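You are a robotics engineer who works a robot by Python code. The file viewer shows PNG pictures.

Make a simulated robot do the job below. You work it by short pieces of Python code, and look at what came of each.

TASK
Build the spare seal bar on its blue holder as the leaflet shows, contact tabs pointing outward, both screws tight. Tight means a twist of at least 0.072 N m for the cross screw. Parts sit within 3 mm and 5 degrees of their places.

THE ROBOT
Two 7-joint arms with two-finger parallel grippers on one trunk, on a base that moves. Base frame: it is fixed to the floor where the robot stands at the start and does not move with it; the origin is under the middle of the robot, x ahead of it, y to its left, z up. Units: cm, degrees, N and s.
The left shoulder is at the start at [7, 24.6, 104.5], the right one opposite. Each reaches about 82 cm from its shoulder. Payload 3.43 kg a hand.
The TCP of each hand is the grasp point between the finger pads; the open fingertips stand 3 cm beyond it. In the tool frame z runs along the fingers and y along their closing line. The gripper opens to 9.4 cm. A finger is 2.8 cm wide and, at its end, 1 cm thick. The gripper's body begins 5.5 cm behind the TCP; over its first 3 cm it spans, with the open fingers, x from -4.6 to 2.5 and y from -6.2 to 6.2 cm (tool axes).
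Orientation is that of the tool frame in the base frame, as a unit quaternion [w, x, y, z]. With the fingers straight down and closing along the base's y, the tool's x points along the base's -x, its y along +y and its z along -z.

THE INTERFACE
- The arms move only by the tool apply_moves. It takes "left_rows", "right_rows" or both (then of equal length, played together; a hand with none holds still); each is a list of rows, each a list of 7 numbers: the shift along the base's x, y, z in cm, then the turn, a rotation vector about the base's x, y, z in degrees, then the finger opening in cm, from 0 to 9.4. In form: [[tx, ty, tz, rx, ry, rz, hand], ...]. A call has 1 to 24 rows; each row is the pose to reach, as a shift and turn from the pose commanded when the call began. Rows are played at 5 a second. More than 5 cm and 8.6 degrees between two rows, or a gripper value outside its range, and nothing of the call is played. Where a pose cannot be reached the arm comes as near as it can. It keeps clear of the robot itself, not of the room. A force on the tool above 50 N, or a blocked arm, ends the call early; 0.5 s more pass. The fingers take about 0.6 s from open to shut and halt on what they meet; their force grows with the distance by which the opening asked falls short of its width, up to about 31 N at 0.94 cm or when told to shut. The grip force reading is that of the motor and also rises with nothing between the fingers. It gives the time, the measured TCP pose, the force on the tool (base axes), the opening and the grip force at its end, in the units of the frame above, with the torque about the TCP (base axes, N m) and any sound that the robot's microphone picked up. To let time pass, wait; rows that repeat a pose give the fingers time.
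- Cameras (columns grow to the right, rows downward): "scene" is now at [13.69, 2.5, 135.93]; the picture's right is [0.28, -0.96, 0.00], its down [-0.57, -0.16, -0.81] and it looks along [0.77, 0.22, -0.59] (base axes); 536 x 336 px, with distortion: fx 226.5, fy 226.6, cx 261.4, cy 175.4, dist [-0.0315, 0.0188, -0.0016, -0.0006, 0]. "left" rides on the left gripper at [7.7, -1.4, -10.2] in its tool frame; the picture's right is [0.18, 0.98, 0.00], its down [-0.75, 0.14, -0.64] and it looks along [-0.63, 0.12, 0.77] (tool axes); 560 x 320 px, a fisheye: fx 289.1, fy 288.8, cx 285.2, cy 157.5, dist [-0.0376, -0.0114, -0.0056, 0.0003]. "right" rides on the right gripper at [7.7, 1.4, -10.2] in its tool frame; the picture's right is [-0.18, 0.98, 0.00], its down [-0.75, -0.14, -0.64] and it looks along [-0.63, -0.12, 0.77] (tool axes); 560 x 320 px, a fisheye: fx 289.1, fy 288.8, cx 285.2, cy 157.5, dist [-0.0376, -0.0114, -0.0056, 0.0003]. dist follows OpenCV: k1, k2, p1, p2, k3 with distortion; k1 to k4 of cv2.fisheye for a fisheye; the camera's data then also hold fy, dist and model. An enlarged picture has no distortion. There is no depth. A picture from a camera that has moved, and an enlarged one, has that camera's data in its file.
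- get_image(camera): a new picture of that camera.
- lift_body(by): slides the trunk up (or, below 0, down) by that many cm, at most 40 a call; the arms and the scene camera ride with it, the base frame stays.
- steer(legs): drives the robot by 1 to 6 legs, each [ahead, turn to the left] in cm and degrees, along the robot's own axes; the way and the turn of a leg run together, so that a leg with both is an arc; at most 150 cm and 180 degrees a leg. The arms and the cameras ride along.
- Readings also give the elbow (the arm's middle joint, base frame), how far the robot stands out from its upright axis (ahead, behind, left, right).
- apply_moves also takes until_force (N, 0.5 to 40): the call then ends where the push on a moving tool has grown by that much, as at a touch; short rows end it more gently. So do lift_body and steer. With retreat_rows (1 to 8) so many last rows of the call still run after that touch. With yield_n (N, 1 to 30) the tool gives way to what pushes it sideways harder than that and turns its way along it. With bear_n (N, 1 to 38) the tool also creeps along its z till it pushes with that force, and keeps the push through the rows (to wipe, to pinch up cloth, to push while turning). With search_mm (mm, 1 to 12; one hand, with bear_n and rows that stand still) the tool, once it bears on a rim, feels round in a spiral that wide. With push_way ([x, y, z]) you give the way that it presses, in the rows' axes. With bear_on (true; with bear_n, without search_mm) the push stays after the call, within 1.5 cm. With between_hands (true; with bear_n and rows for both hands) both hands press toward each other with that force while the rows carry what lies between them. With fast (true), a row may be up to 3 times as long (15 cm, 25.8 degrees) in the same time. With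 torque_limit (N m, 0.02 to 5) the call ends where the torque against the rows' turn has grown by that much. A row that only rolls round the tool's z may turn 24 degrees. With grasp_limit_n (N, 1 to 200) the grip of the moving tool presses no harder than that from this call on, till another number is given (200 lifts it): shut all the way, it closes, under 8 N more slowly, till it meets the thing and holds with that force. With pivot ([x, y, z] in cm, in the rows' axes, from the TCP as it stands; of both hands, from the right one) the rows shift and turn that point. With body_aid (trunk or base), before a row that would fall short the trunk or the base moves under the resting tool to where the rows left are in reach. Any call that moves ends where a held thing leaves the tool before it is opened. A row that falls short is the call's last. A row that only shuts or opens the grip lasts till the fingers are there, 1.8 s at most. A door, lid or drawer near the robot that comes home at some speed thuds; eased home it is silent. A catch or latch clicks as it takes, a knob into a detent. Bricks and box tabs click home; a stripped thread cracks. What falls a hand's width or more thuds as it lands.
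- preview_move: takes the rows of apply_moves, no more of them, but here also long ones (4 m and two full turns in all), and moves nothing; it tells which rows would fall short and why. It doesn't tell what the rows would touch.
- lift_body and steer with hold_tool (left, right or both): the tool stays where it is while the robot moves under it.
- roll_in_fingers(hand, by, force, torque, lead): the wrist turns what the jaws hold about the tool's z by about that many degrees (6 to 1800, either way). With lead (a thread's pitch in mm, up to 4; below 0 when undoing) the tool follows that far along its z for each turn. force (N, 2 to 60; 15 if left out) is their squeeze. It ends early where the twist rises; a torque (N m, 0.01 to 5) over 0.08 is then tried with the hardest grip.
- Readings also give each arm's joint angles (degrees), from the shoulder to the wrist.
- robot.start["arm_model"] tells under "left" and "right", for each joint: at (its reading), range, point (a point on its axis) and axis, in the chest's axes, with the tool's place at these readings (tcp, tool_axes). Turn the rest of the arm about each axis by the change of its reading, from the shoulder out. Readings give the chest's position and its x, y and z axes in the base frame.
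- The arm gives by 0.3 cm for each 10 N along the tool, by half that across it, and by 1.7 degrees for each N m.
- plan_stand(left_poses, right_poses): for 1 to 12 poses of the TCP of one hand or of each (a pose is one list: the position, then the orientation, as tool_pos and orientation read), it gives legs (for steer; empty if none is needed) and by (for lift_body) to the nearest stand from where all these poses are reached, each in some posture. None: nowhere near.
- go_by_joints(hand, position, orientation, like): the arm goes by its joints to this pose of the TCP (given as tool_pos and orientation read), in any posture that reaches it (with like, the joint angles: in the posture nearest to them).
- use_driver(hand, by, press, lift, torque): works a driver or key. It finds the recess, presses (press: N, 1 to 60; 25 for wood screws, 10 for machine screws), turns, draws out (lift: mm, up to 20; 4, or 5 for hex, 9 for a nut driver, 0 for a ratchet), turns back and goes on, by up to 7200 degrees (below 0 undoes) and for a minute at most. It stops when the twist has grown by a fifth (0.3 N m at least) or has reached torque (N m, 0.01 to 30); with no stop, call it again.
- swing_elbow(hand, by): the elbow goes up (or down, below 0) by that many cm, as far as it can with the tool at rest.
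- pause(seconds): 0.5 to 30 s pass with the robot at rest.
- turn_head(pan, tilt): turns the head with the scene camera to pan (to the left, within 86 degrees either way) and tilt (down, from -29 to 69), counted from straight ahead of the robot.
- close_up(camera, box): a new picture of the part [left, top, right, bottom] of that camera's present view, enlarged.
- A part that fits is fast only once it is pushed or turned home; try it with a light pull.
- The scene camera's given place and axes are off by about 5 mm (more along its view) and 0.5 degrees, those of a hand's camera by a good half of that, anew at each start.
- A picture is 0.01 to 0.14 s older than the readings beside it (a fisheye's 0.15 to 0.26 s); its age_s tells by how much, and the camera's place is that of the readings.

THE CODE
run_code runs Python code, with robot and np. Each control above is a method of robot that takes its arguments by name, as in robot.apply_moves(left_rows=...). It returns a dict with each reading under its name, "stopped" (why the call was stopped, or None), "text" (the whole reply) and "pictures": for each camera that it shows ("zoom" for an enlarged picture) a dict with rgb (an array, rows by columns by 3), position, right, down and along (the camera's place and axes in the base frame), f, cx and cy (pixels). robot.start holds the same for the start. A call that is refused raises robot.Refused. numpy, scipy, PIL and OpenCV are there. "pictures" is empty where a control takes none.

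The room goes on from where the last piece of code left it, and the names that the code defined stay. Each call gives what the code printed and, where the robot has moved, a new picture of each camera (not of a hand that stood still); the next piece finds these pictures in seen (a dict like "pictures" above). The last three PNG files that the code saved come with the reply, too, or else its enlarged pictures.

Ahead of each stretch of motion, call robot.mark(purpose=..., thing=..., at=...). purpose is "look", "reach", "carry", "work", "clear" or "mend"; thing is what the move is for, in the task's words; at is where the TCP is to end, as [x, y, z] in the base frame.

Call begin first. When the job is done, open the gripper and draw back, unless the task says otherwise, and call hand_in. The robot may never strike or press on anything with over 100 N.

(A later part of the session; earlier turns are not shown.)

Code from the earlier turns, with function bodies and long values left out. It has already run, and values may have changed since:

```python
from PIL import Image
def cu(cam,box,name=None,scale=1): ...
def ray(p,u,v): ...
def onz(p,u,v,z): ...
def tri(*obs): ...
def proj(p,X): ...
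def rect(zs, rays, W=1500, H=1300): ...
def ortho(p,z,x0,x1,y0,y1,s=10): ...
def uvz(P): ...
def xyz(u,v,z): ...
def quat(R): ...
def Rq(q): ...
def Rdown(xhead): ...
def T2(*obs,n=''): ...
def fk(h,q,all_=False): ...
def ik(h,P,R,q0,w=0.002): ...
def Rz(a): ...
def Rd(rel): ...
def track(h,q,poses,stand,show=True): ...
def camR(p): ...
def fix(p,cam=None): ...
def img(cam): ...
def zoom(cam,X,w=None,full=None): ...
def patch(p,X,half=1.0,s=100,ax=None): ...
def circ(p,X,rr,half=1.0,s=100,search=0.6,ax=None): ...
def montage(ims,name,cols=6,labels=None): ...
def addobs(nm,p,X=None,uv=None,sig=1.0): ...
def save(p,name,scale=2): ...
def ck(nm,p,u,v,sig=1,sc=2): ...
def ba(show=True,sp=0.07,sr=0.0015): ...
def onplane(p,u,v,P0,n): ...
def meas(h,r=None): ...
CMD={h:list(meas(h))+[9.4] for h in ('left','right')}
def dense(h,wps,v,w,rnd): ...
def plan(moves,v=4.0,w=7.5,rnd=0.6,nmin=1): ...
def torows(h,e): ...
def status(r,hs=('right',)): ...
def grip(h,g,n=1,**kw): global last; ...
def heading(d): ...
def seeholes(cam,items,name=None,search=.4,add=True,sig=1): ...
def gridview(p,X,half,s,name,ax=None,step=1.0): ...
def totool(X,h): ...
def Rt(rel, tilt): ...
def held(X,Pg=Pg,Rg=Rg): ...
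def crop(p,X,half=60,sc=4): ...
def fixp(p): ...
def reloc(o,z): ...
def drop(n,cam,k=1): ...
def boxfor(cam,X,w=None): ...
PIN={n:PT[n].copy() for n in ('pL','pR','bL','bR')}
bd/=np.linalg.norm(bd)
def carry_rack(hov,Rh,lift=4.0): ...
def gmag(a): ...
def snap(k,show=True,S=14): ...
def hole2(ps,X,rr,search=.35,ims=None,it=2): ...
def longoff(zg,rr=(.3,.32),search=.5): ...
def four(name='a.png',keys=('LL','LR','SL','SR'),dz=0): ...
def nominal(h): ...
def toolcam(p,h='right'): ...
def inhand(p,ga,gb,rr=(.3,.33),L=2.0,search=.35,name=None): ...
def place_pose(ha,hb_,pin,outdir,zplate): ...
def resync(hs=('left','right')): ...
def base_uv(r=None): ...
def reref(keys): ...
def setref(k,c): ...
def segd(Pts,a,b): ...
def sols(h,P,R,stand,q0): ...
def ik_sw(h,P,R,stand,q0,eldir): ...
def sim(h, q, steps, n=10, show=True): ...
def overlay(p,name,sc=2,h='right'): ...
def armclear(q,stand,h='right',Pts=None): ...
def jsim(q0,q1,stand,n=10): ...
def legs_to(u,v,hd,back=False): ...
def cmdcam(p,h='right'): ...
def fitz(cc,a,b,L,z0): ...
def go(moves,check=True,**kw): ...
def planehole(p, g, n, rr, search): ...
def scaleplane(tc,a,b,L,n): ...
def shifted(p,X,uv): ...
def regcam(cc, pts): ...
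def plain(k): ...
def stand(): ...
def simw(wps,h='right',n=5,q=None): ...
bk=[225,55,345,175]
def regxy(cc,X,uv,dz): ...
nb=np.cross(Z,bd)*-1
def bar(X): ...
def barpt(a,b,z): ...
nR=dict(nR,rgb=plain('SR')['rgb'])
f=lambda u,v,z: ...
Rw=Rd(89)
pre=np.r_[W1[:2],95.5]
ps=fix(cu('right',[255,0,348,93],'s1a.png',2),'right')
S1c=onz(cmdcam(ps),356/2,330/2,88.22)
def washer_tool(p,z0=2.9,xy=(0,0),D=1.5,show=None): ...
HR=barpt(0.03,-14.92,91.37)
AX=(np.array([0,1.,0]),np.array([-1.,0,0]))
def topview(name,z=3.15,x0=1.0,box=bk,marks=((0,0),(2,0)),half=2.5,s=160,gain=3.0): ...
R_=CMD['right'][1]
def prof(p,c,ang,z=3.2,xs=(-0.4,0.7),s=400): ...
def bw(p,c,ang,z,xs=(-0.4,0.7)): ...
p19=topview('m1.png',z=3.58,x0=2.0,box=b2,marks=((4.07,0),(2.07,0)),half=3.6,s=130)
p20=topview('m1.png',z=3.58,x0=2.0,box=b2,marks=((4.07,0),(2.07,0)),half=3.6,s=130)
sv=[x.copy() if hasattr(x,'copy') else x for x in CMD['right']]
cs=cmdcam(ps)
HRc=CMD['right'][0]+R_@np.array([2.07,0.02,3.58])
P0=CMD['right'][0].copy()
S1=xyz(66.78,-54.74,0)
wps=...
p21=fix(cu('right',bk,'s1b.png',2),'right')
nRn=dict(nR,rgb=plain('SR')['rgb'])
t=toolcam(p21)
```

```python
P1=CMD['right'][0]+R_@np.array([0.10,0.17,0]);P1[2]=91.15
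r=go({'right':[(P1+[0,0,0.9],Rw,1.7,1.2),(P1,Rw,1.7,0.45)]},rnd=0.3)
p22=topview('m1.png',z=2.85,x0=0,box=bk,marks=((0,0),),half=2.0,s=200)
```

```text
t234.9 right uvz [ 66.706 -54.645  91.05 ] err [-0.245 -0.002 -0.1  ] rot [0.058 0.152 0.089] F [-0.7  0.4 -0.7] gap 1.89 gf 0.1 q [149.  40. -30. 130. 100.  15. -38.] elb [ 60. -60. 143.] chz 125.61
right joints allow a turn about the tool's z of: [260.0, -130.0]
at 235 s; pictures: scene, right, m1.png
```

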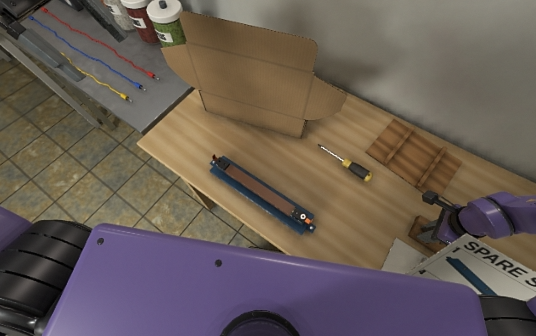

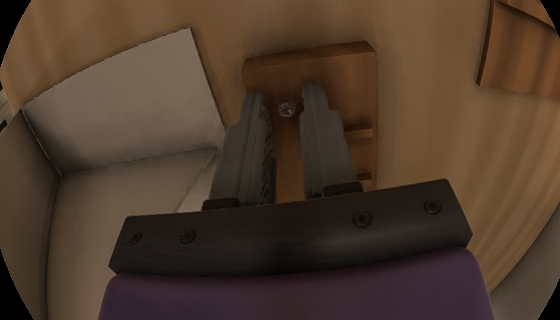

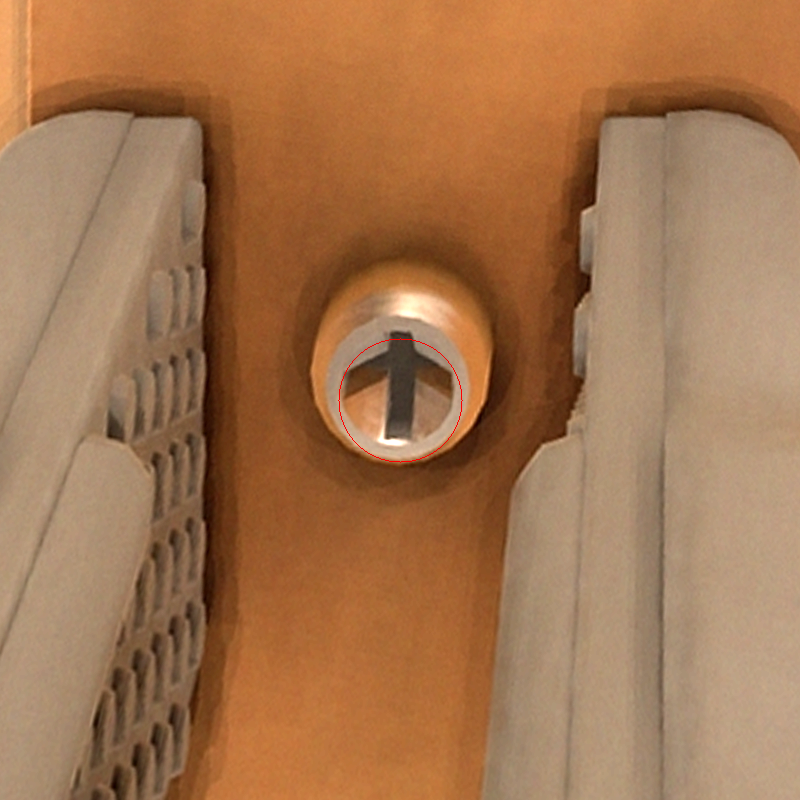

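```python
last=robot.apply_moves(right_rows=[[0,0,0,0,0,0,1.7]]*3+[[0,0,0,0,0,0,0]]*5,bear_n=1.5,grasp_limit_n=14)
CMD['right'][2]=0;status(last);Pm=meas('right')[0];CMD['right'][0][2]=Pm[2]+0.08
p23=topview('m1.png',z=2.75,x0=0,box=bk,marks=((0,0),),half=2.0,s=200)
```

```text
t237.3 right uvz [ 66.822 -54.587  90.91 ] err [-0.129  0.056 -0.24 ] rot [0.058 0.152 0.089] F [ 0.3 -1.5  3. ] gap 0.82 gf 20.5 q [149.  40. -29. 130. 100.  15. -38.] elb [ 60. -60. 142.] chz 125.61
right joints allow a turn about the tool's z of: [260.0, -130.0]
at 237 s; pictures: scene, right, m1.png
```

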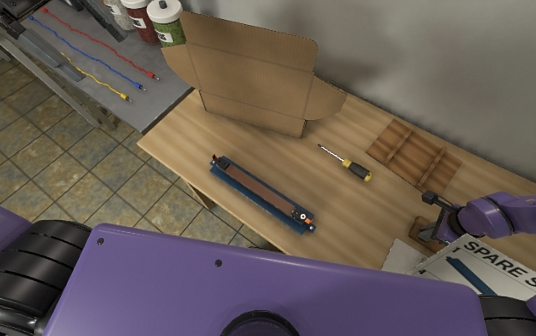

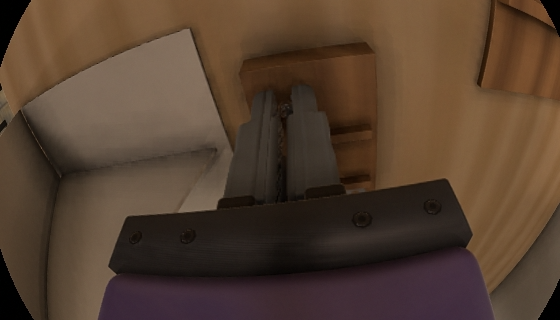

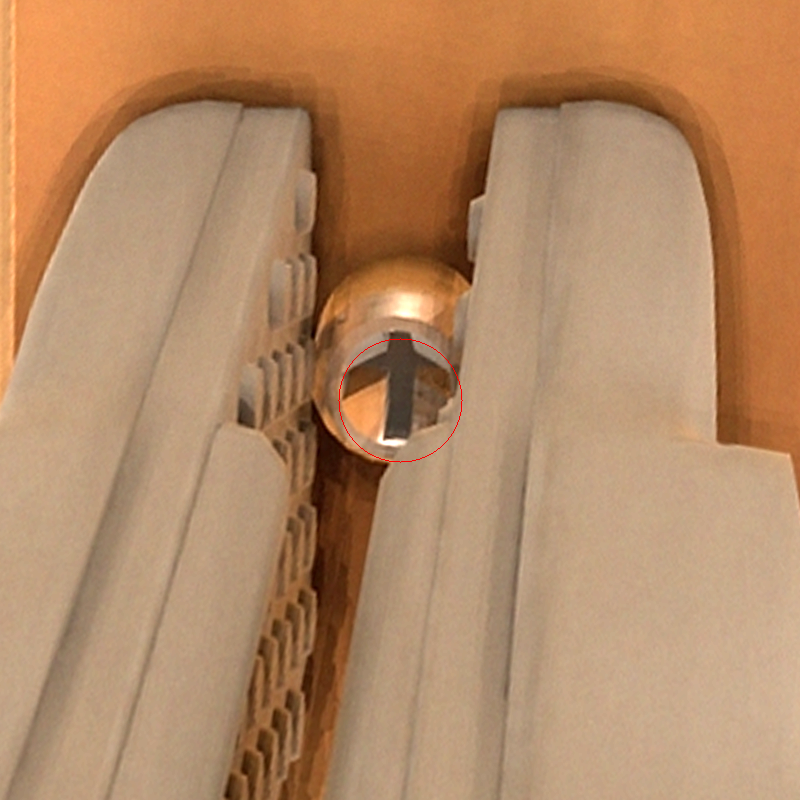

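```python
P0=CMD['right'][0].copy()
hov=xyz(51.06,-23.86,97.5)
robot.mark(purpose='carry',thing='first cross screw',at=[float(x) for x in xyz(51.06,-23.86,95.2)])
wps=[(P0+[0,0,3],Rw,0,0.8),(P0+xyz(1.2,1.5,7.0),Rw,0),(xyz(70,-44,101),Rw,0),(xyz(60,-29,101),Rw,0),(hov+xyz(0.6,-0.3,1.5),Rw,0),(hov,Rw,0,1.0)]
r=go({'right':wps},rnd=0.4)
p24=fix(cu('right',bk,'s1c.png',2),'right')
pl2=zoom('left',HR+[0,0,1.3]);Image.fromarray(crop(pl2,HR+[0,0,1.3],100,5)[0]).save('l.png')
```

```text
t241.5 right uvz [ 50.795 -23.899  97.42 ] err [-0.265 -0.039 -0.08 ] rot [-0.047  0.105  0.089] F [ 0.4  0.3 -1.2] gap 0.82 gf 20.9 q [148. -10.  36. 138. 128.  17.  14.] elb [ 52. -35. 148.] chz 125.44
right joints allow a turn about the tool's z of: [60.0, -200.0]
at 241 s; pictures: scene, right, s1c.png, l.png
```

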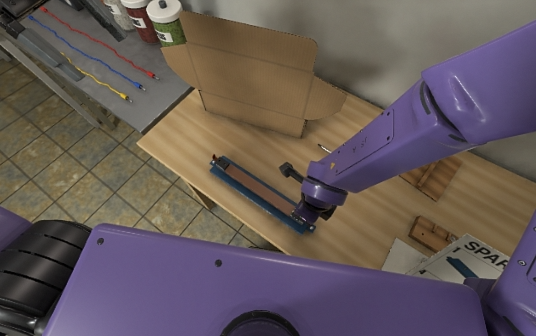

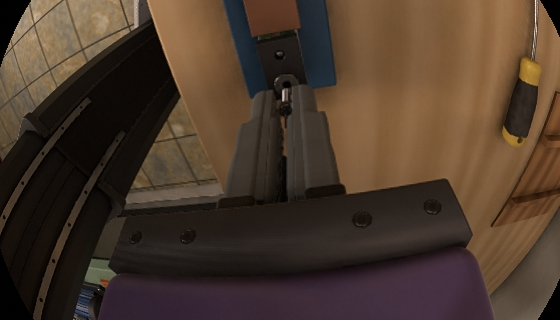

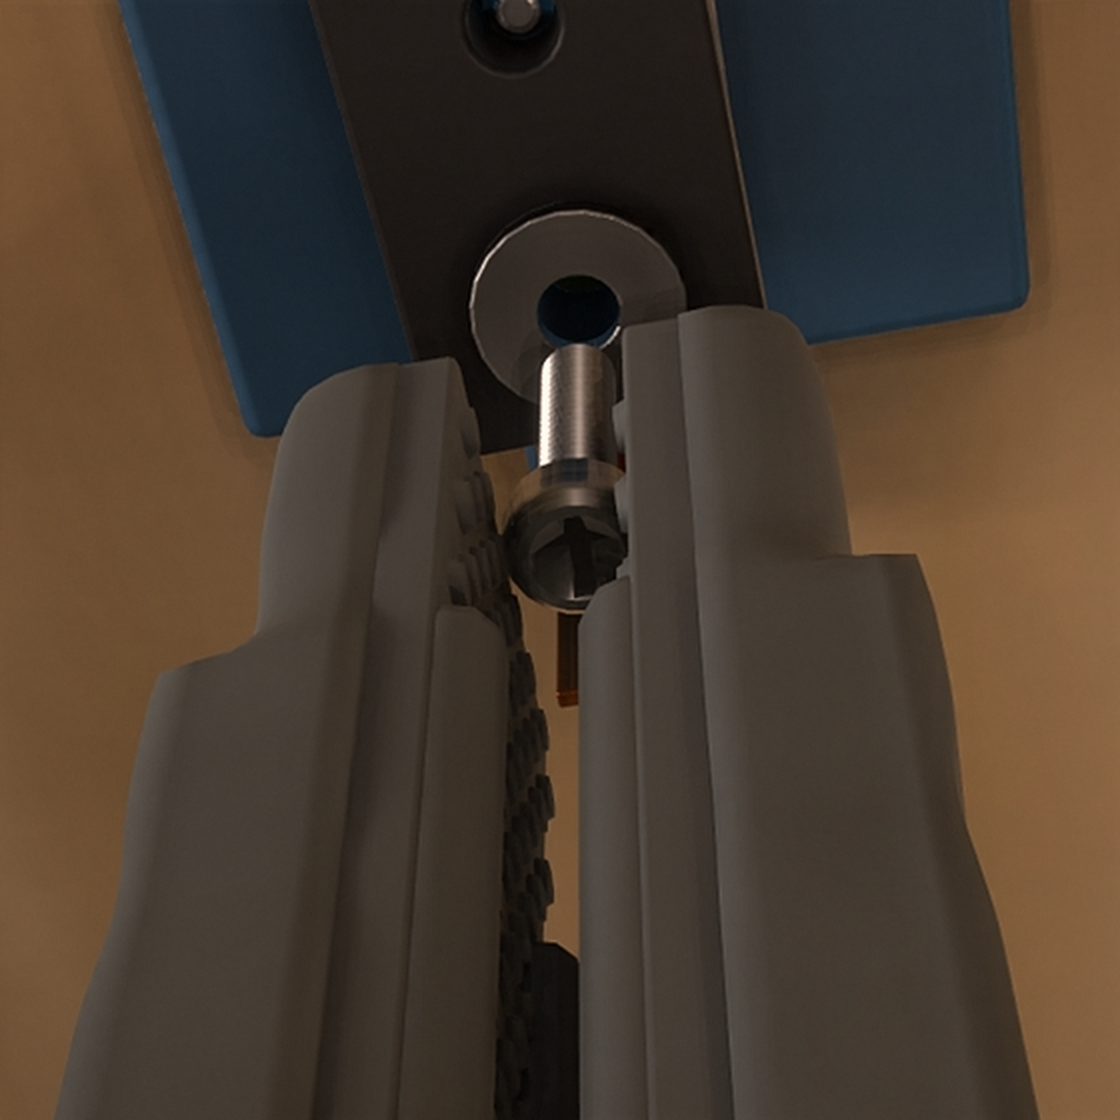

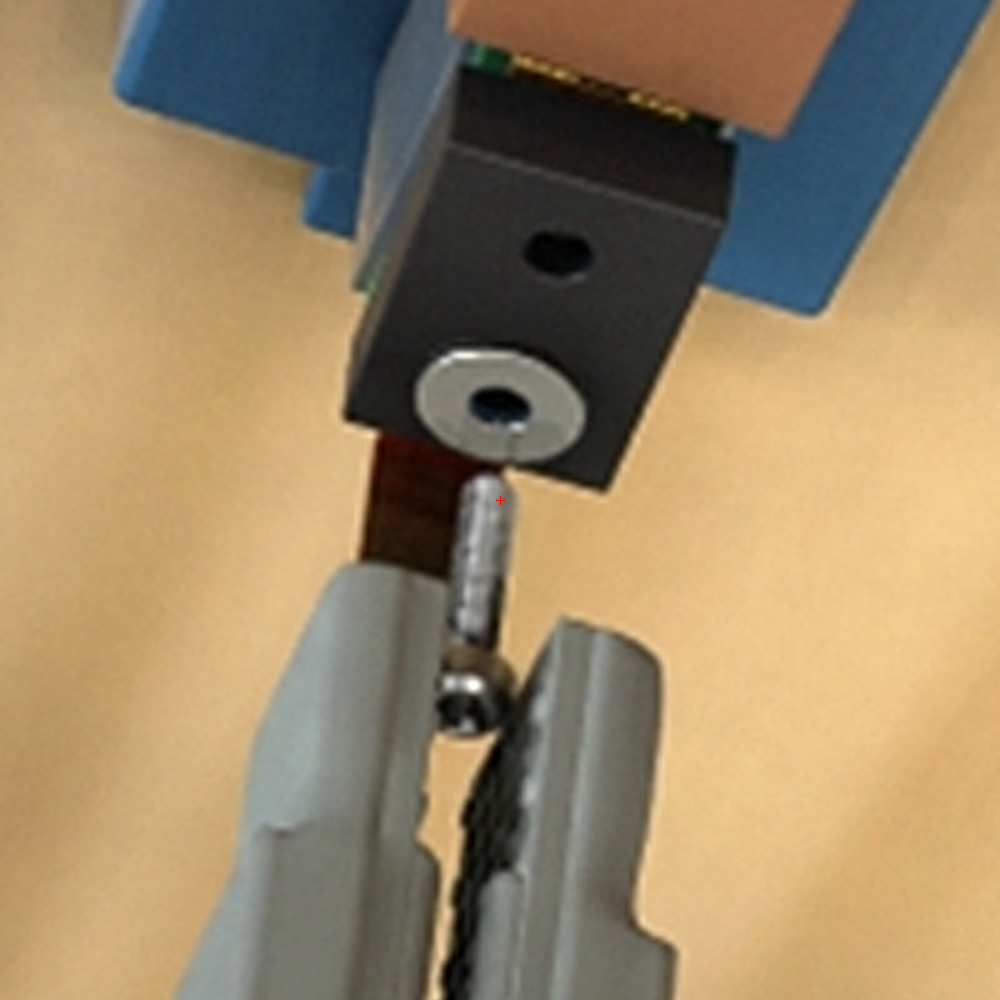

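```python
imL,mp=crop(pl2,HR+[0,0,1.3],100,5)
c=cmdcam(p24);P,R_,_=CMD['right']
t=toolcam(p24)
zw=3.12+(97.5-94.48)-0.13
Wh,rw,v1=circ(t,onz(t,579/2,313/2,zw),(0.70,0.80),half=1.0,search=0.15,ax=AX);print('washer tool',Wh,rw)
Ww=P+R_@Wh
cl=shifted(pl2,Ww,mp(500,405))
def tl(a,b):
    X,e=tri((c,a[0]/2,a[1]/2),(cl,*mp(*b)));return R_.T@(X-P),e
print('tip',tl((578,377),(489,492)));print('head',tl((574,556),(464,713)));print('inner',tl((511,24),(558,253)))
for z in (4.9,5.0,5.1,5.2): print(z,onz(t,578/2,377/2,z))
print('head',onz(t,574/2,556/2,2.75))
```

```text
washer tool [ 0.048 -0.019  6.01 ] 0.75
tip (array([ 0.03 , -0.012,  5.094]), [0.002, 0.002])
head (array([ 0.107, -0.009,  2.711]), [0.021, 0.021])
inner (array([ 2.016, -0.101,  6.168]), [0.011, 0.011])
4.9 [0.126 0.003 4.9  ]
5.0 [ 0.076 -0.006  5.   ]
5.1 [ 0.025 -0.015  5.1  ]
5.2 [-0.025 -0.024  5.2  ]
head [ 0.071 -0.031  2.75 ]
at 241 s; pictures: none, as the robot has not moved
```

```python
P1=CMD['right'][0]+R_@np.array([0.01,-0.01,0.7])
r=go({'right':[(P1,Rw,0,0.25)]})
p25=topview('m1.png',z=5.31,x0=0,box=bk,marks=((0.03,-0.012),),half=2.0,s=200,gain=2.2)
t=toolcam(p25);print(circ(t,np.array([0.04,-0.01,5.31]),(0.70,0.80),half=1.0,search=0.2,ax=AX)[:2])
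pl2=zoom('left',HR+[0,0,0.6]);Image.fromarray(crop(pl2,HR+[0,0,0.6],70,6)[0]).save('l.png')
```

```text
t242.8 right uvz [ 50.885 -23.963  96.73 ] err [-0.165 -0.113 -0.07 ] rot [-0.047  0.105  0.089] F [-0.2 -1.   0.6] gap 0.82 gf 20.8 q [147. -11.  35. 138. 128.  16.  15.] elb [ 52. -34. 148.] chz 125.44
right joints allow a turn about the tool's z of: [40.0, -200.0]
(array([0.055, 0.005, 5.31 ]), np.float64(0.74))
at 243 s; pictures: scene, right, m1.png, l.png
```

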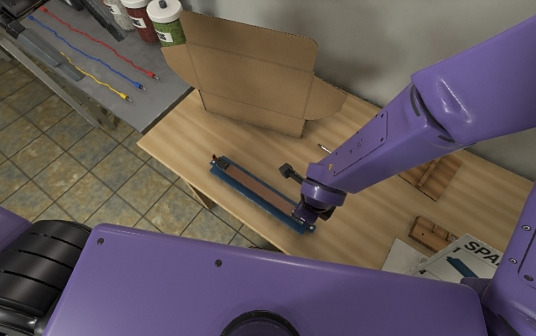

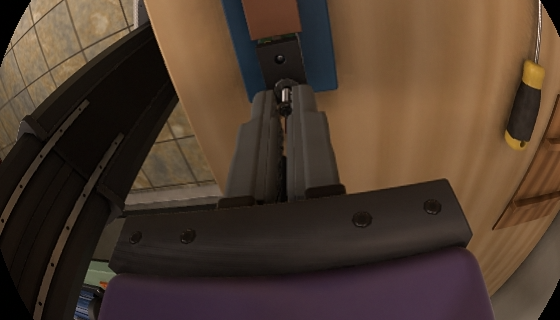

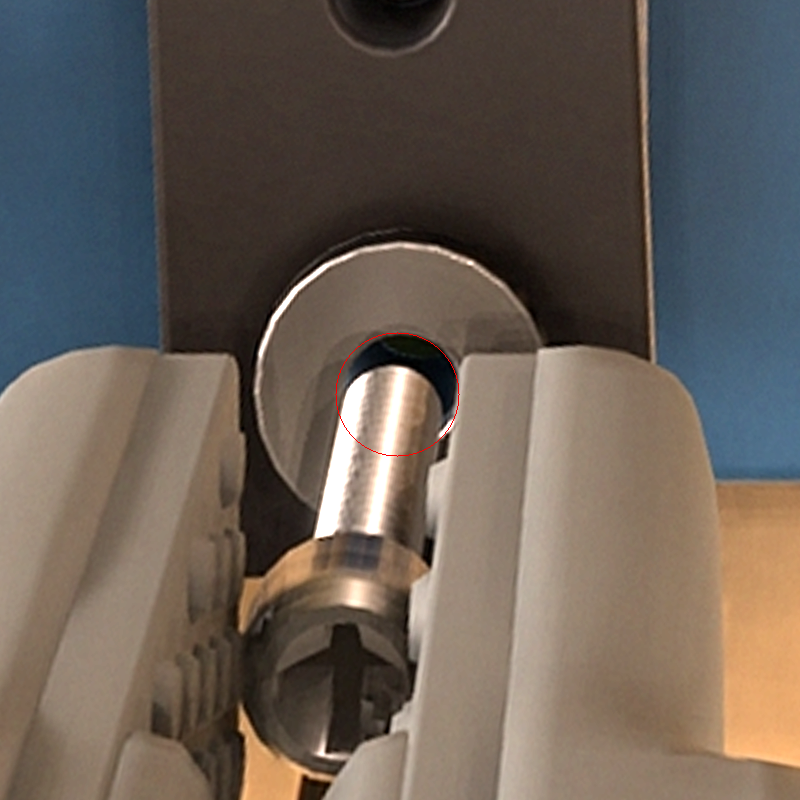

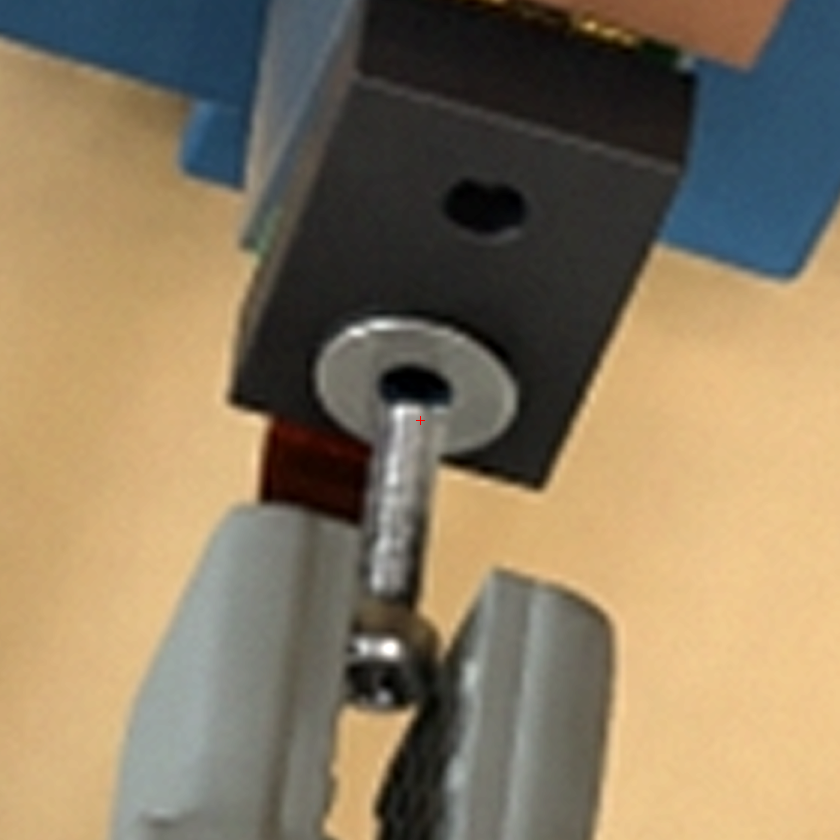

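```python
P0=CMD['right'][0].copy()
r=go({'right':[(P0+R_@np.array([0.0,0.0,0.45]),Rw,0,0.16),(P0+R_@np.array([0.0,-0.02,0.9]),Rw,0,0.16),(P0+R_@np.array([0.0,-0.02,1.95]),Rw,0,0.15)]},until_force=2.5,rnd=0.05)
print('went down',P0[2]-CMD['right'][0][2])
p26=topview('m1.png',z=3.8,x0=0.5,box=bk,marks=((0.03,-0.012),),half=2.2,s=190,gain=2.2)
pl2=zoom('left',HR+[0,0,0.6]);Image.fromarray(crop(pl2,HR+[0,0,0.6],70,6)[0]).save('l.png')
```

```text
t245.4 right uvz [ 50.941 -23.867  95.52 ] err [-0.089 -0.017  0.67 ] rot [-0.047  0.105  0.089] F [ 0.4  0.3 -0.1] gap 0.82 gf 20.5 q [146. -14.  34. 137. 128.  13.  18.] elb [ 52. -32. 147.] chz 125.44
STOPPED: stopped in row 11 (right hand): the force on the tool changed by as much as was asked; the commanded pose now lies on the row's line, as far along as the tool got
right joints allow a turn about the tool's z of: [0.0, -200.0] | stopped in row 11 (right hand): the force on the tool changed by as much as was asked; the commanded pose now lies on the row's line, as far along as the tool got
went down 1.2800000000000011
at 245 s; pictures: scene, right, m1.png, l.png
```

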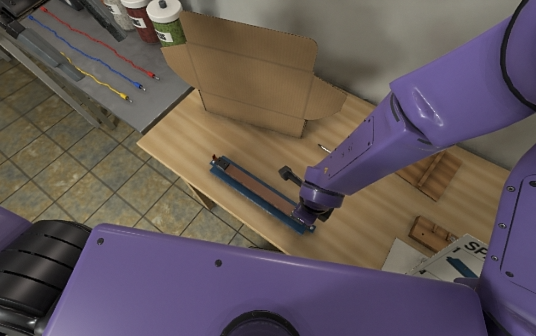

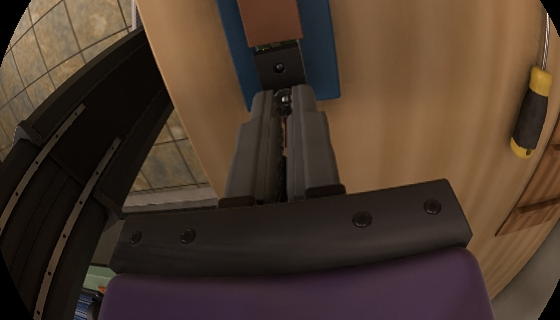

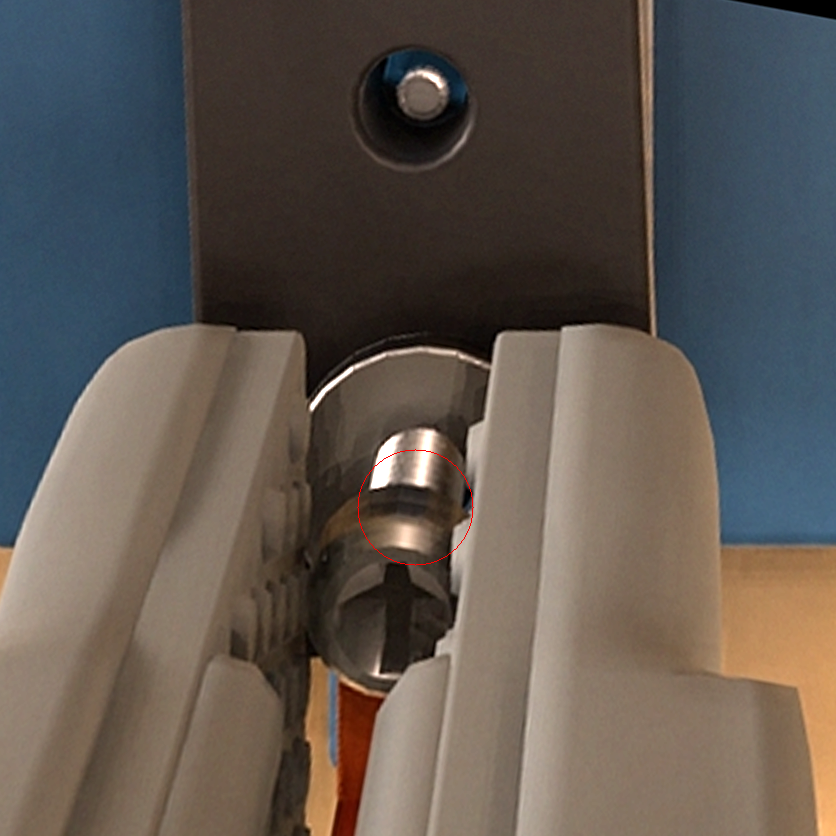

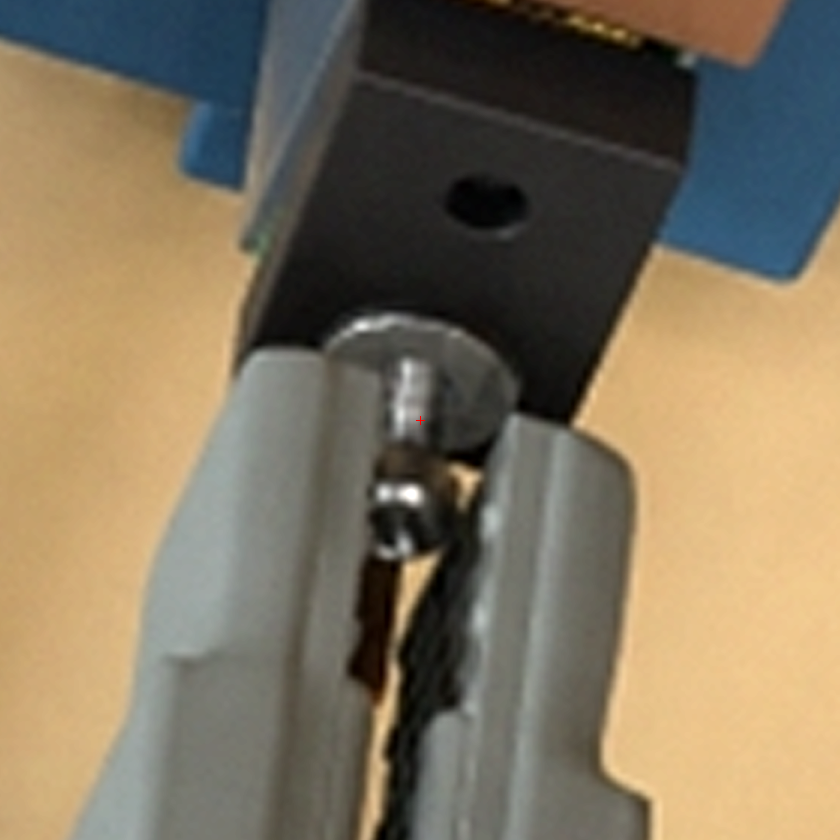

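```python
p27=fix(cu('right',[235,35,335,135],'r.png',2),'right')
def anal(p,zg,xg,ang=-2.0,xs=(-0.6,0.3)):
    t=toolcam(p)
    Hi,ri,v=circ(t,np.array([xg,-0.08,zg]),(0.32,0.36),half=0.8,search=0.3,ax=AX)
    b=bw(p,Hi,ang,zg,xs);z=b['zplane']
    Hi=onz(t,*proj(t,Hi),z)
    Pn,rp,v2=circ(t,Hi+[0,0.03,0.25],(0.12,0.16),half=0.8,search=0.15,ax=AX)
    print(b,'inner',Hi.round(3),'pin',Pn.round(3),rp)
    return z,np.hstack([v,v2])
vs=[]
for p,zg,xg in ((p19,3.58,4.05),(p20,3.58,4.07),(p25,5.44,2.0),(p26,4.2,2.0),(p27,4.2,2.0)):
    z,v=anal(p,zg,xg,ang=0 if p is p19 else -2.0,xs=(-0.9,-0.4) if p is p25 else (-0.4,0.4));vs.append(v)
Image.fromarray(np.vstack(vs)).save('m.png')
```

```text
{'zplane': np.float64(3.577), 'mid': np.float64(0.046), 'w': np.float64(2.4725)} inner [ 4.056 -0.015  3.577] pin [4.041 0.02  3.827] 0.13
{'zplane': np.float64(3.48), 'mid': np.float64(0.053), 'w': np.float64(2.49)} inner [ 4.101 -0.055  3.48 ] pin [ 4.076 -0.01   3.73 ] 0.13
{'zplane': np.float64(5.58), 'mid': np.float64(0.047), 'w': np.float64(2.45)} inner [ 1.974 -0.088  5.58 ] pin [ 1.959 -0.043  5.83 ] 0.14
{'zplane': np.float64(4.285), 'mid': np.float64(0.046), 'w': np.float64(2.4575)} inner [ 1.951 -0.094  4.285] pin [ 1.916 -0.049  4.535] 0.14
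{'zplane': np.float64(4.183), 'mid': np.float64(0.035), 'w': np.float64(2.4749999999999996)} inner [ 1.992 -0.083  4.183] pin [ 1.957 -0.038  4.433] 0.14
at 245 s; pictures: r.png, m.png
```

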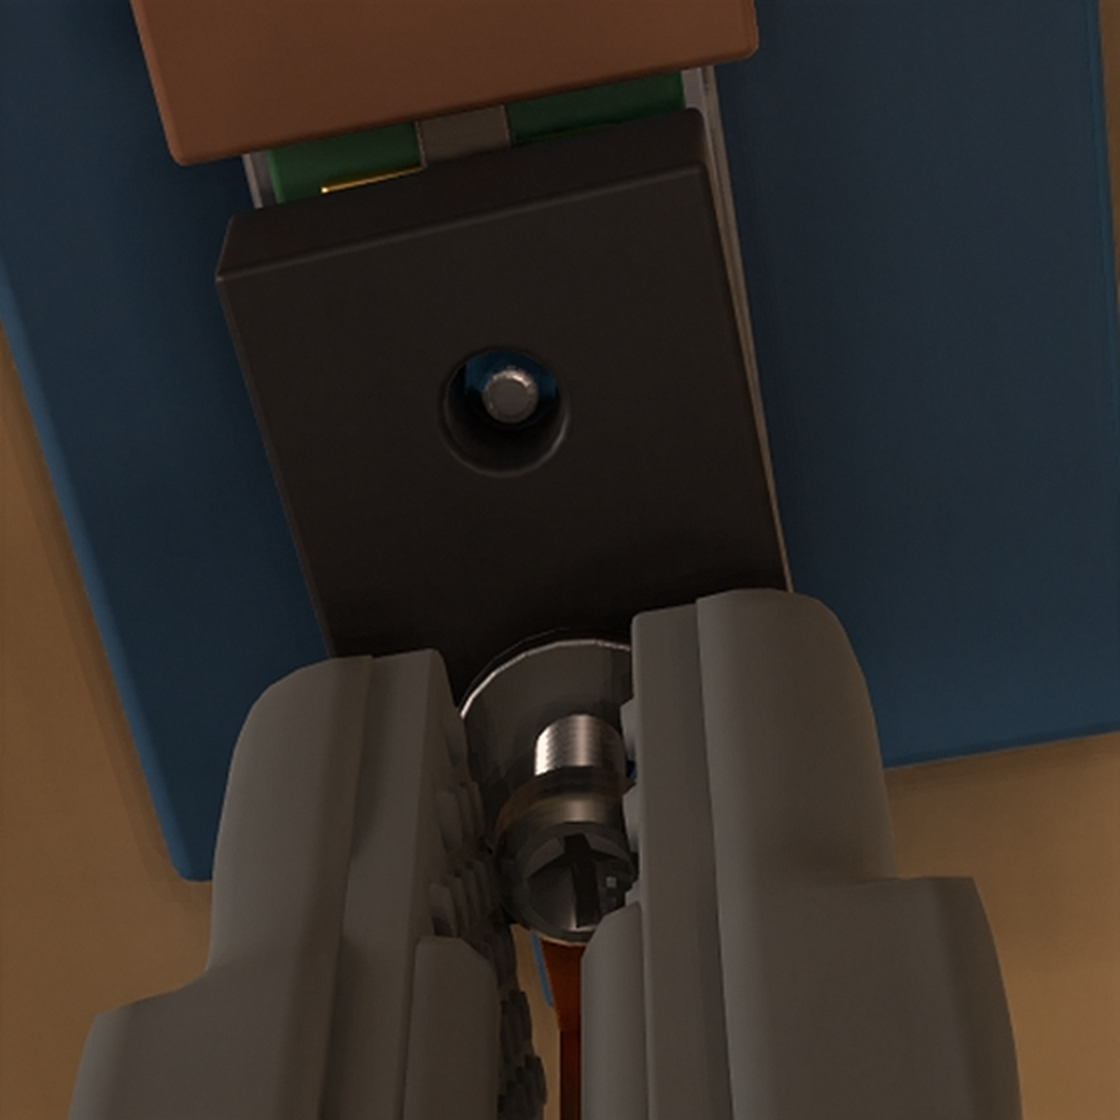

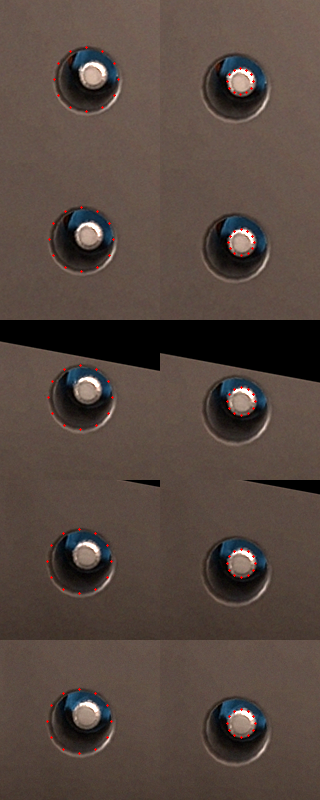

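```python
P0=CMD['right'][0].copy()
d=np.array([-0.04,-0.07,0])
r=go({'right':[(P0+R_@(d+[0,0,-0.02]),Rw,0,0.05),(P0+R_@(d+[0,0,0.75]),Rw,0,0.12)]},until_force=2.5,rnd=0.01)
print('went down',P0[2]-CMD['right'][0][2])
p28=fix(cu('right',[235,35,335,135],'r.png',2),'right')
z,v=anal(p28,3.9,2.0,xs=(-0.4,0.4))
pl2=zoom('left',HR+[0,0,0.6]);Image.fromarray(crop(pl2,HR+[0,0,0.6],70,6)[0]).save('l.png')
```

```text
t247.6 right uvz [ 50.852 -23.909  94.97 ] err [-0.018 -0.004  0.2  ] rot [-0.047  0.105  0.089] F [-0.4 -1.2 -0.2] gap 0.82 gf 20.4 q [145. -15.  34. 137. 124.  12.  22.] elb [ 52. -32. 147.] chz 125.45
STOPPED: stopped in row 8 (right hand): the force on the tool changed by as much as was asked; the commanded pose now lies on the row's line, as far along as the tool got
right joints allow a turn about the tool's z of: [0.0, -210.0] | stopped in row 8 (right hand): the force on the tool changed by as much as was asked; the commanded pose now lies on the row's line, as far along as the tool got
went down 0.5499999999999972
{'zplane': np.float64(3.429), 'mid': np.float64(0.046), 'w': np.float64(2.5575)} inner [ 2.224 -0.036  3.429] pin [2.189 0.019 3.679] 0.13
at 248 s; pictures: scene, right, r.png, l.png
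```

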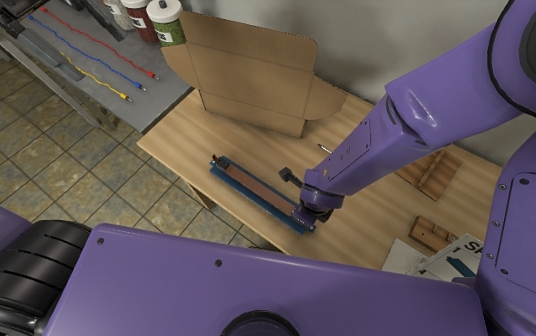

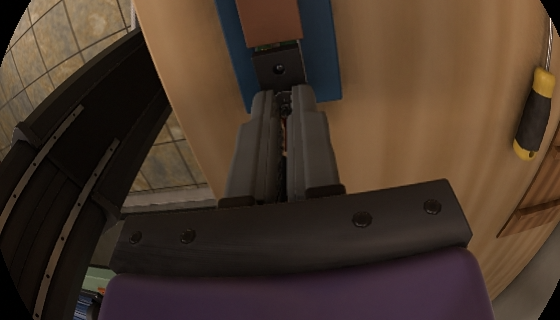

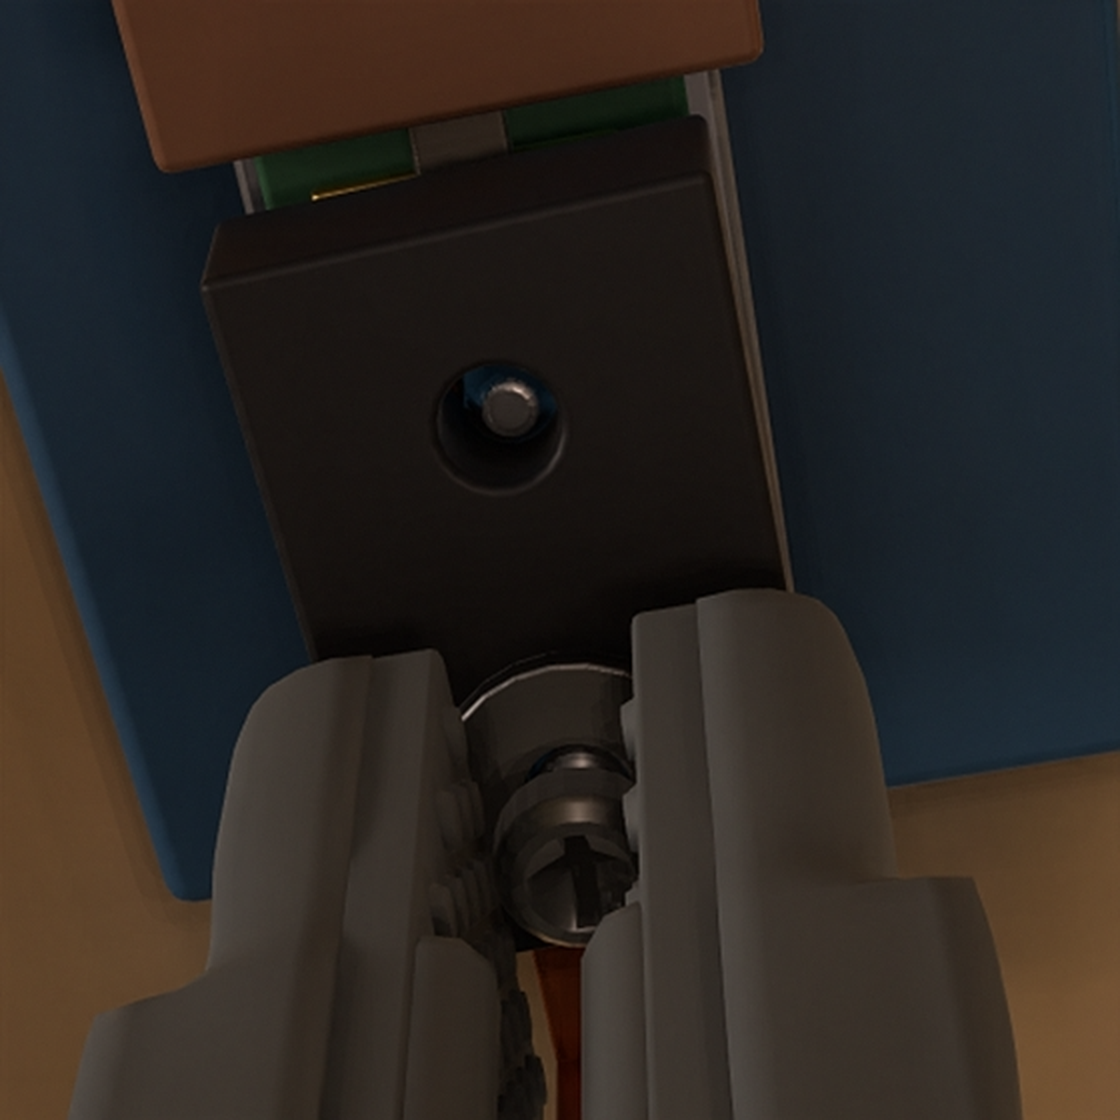

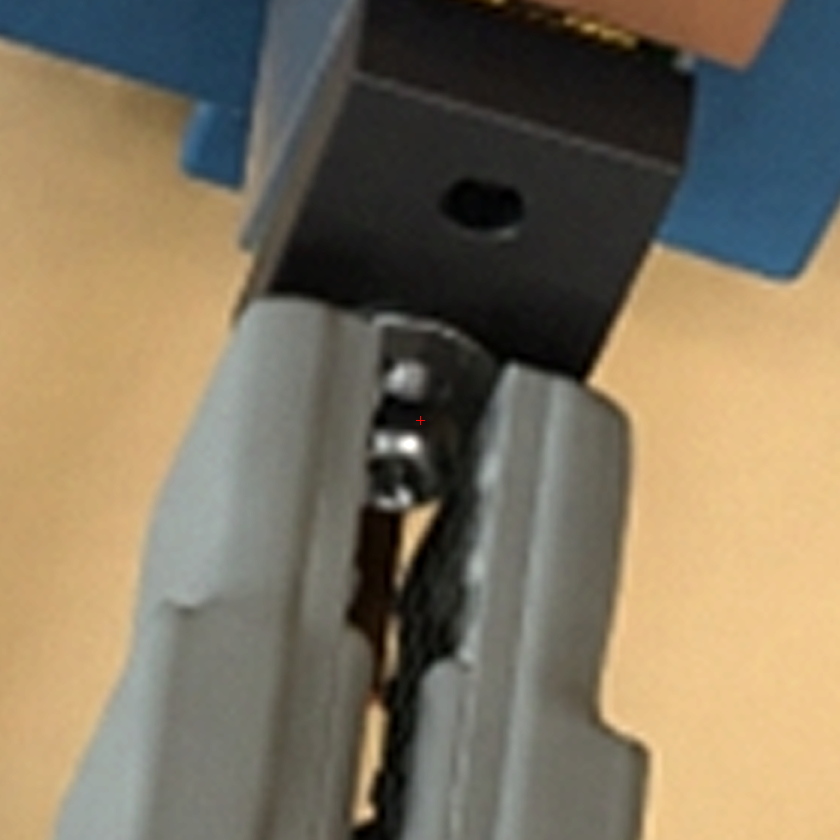

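```python
am=robot.start['arm_model']['right']
print(type(am), am.keys() if hasattr(am,'keys') else '')
try:
    for j in am['joints']: print(j)
except Exception as e: print(am)
for a in (24,48,96,144,192):
    rows=[[0,0,0,0,0,-k,0] for k in np.arange(12,a+1,12.0)]
    print(a,robot.preview_move(right_rows=rows)['text'][:300])
for a in (-96,-192):
    rows=[[0,0,0,0,0,k,0] for k in np.arange(12,-a+1,12.0)]
    print(a,robot.preview_move(right_rows=rows)['text'][:300])
```

```text
<class 'dict'> dict_keys(['at', 'range', 'point', 'axis', 'slides', 'tcp', 'tool_axes'])
{'at': [143.91, 20.22, 58.98, 82.51, 102.79, 112.35, -167.91], 'range': [[-66.0, 170.0], [-23.0, 147.0], [-147.0, 147.0], [2.0, 144.0], [-164.0, 164.0], [-164.0, 164.0], [-172.0, 172.0]], 'point': [[6.99, -17.71, 0.01], [6.99, -24.63, 0.01], [11.79, -27.64, 6.59], [24.74, -32.26, 21.77], [33.18, -25.53, 24.41], [48.14, -8.42, 25.21], [48.14, -8.42, 19.71]], 'axis': [[0.0, -1.0, -0.0001], [0.8082, 0.0, -0.5889], [0.5526, -0.3457, 0.7584], [-0.5877, 0.4836, 0.6487], [0.6579, 0.7523, 0.0353], [-0.1813, 0.8469, -0.4999], [0.0001, 0.0003, -1.0]], 'slides': [False, False, False, False, False, False, False], 'tcp': [48.14, -8.42, 6.21], 'tool_axes': [[-1.0, 0.0, -0.0001], [0.0, 1.0, 0.0003], [0.0001, 0.0003, -1.0]]}
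24 every row is in reach
48 every row is in reach
96 every row is in reach
144 every row is in reach
192 every row is in reach
-96 every row is in reach
-192 every row is in reach
at 248 s; pictures: scene
```

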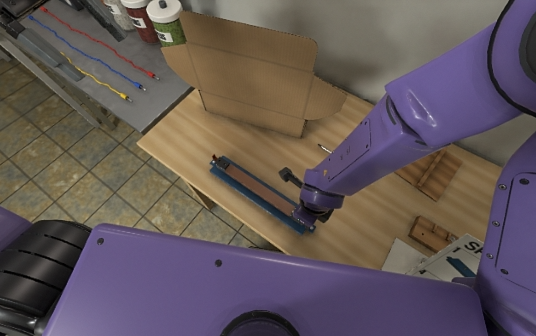

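```python
robot.mark(purpose='work',thing='first cross screw',at=[float(x) for x in CMD['right'][0]])
piv=R_@np.array([0.07,-0.01,0]);P0=meas('right')[0].copy()
A=144
rows=[[0,0,0,0,0,0,0]]*2+[[0,0,0,0,0,-float(k),0] for k in np.arange(8,A+1,8.0)]
last=robot.apply_moves(right_rows=rows,bear_n=3.0,torque_limit=0.15,pivot=[float(x) for x in piv])
print(last['stopped']);resync(['right']);status(last);print('torque',last['right_torque'],'dz',CMD['right'][0][2]-P0[2],'heading',heading(CMD['right'][1][:,0]))
p29=fix(cu('right',[215,35,355,175],'r.png',2),'right')
pl2=zoom('left',HR+[0,0,0.6]);Image.fromarray(crop(pl2,HR+[0,0,0.6],90,5)[0]).save('l.png')
```

```text
stopped in row 15 (right hand): the arm was blocked (arm near the robot's body); the commanded pose is now the measured one
t251.0 right uvz [ 50.736 -23.783  94.88 ] err [0. 0. 0.] rot [0. 0. 0.] F [ 0.7 -0.5  0.1] gap 0.82 gf 20.6 q [145. -15.  34. 137. 125.  12. 109.] elb [ 51. -32. 147.] chz 125.45
STOPPED: stopped in row 15 (right hand): the arm was blocked (arm near the robot's body); the commanded pose is now the measured one
right joints allow a turn about the tool's z of: [0.0, -290.0] | stops so far: 1 | stopped in row 15 (right hand): the arm was blocked (arm near the robot's body); the commanded pose is now the measured one
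torque [-0.05, 0.0, 0.0] dz -0.09000000000000341 heading 1.129475061839113
at 251 s; pictures: scene, right, r.png, l.png
```

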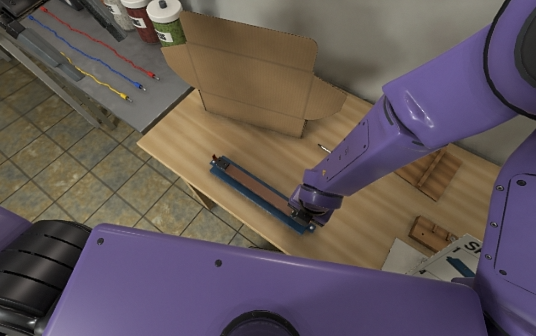

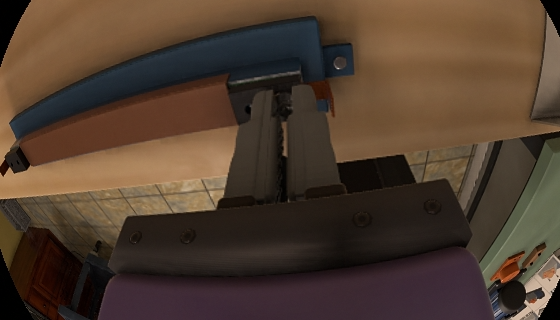

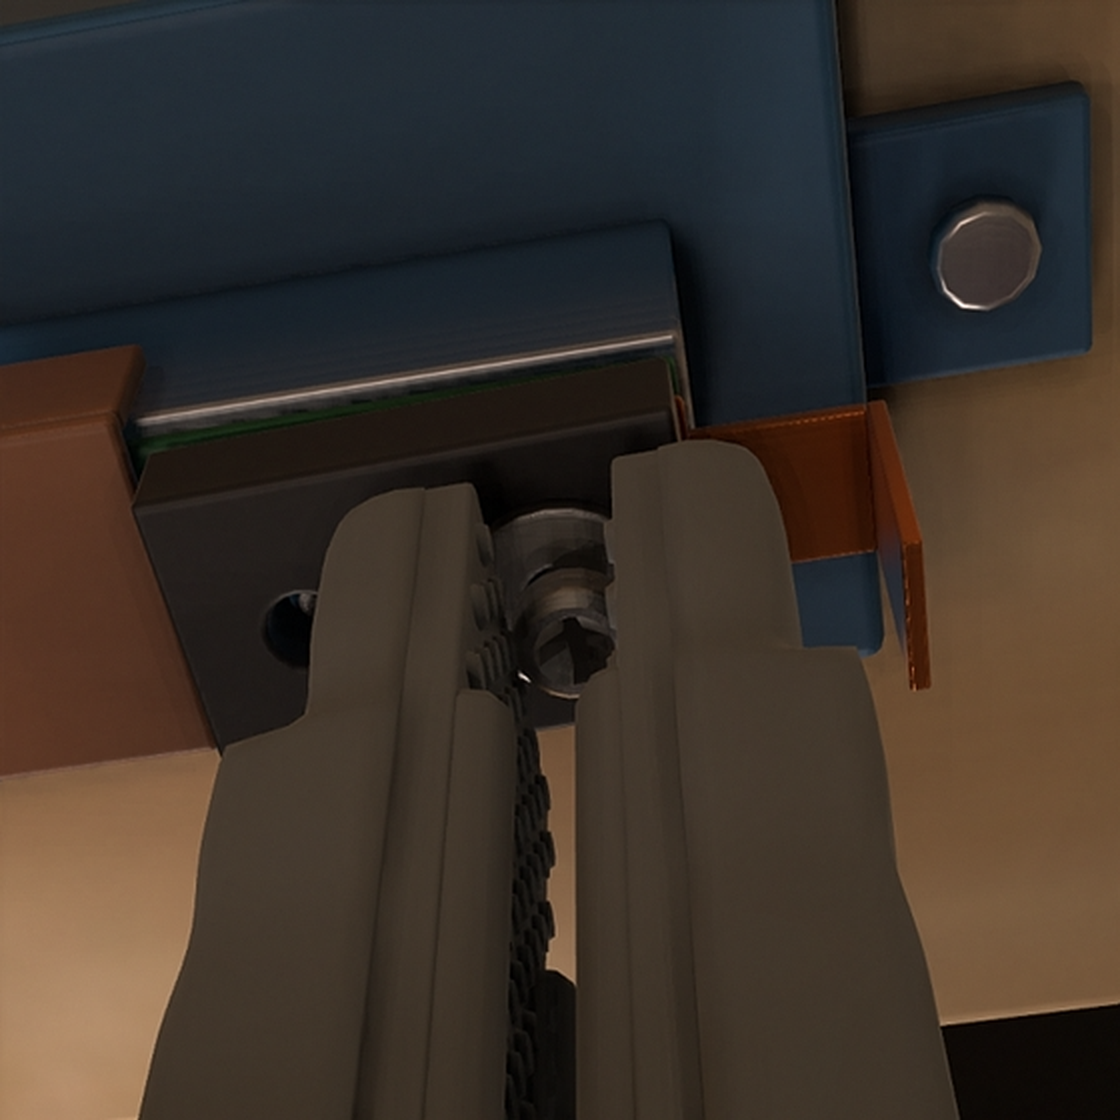

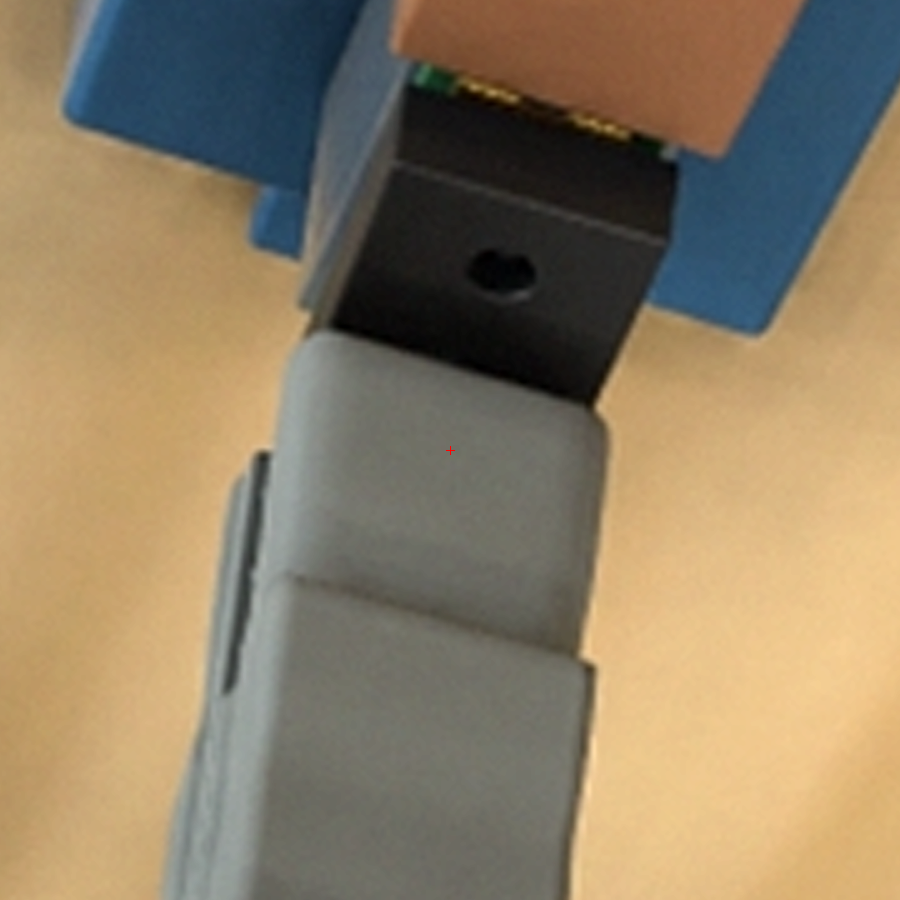

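```python
R_=CMD['right'][1];piv=[float(x) for x in R_@np.array([0.06,-0.01,0])]
rows=[[0,0,0,0,0,0,1.32]]*2+[[0,0,0,0,0,float(k),1.32] for k in np.linspace(0,266,14)[1:]]
try:
    print(robot.preview_move(right_rows=rows)['text'])
    last=robot.apply_moves(right_rows=rows,pivot=piv)
    resync(['right']);CMD['right'][2]=1.32;status(last);print('heading',heading(CMD['right'][1][:,0]))
    p30=topview('m1.png',z=2.8,x0=0,box=bk,marks=((0.0,0),),half=2.0,s=200,gain=2.2)
except robot.Refused as e: print('refused',e)
```

```text
every row is in reach
t254.6 right uvz [ 50.838 -23.726  94.89 ] err [0. 0. 0.] rot [0. 0. 0.] F [0.3 0.4 0.8] gap 1.28 gf 0.0 q [ 134.   -0.   37.  136.   91.   29. -141.] elb [ 59. -36. 144.] chz 125.4
right joints allow a turn about the tool's z of: [270.0, -30.0] | stops so far: 1
heading -92.80769525722393
at 255 s; pictures: scene, right, m1.png
```

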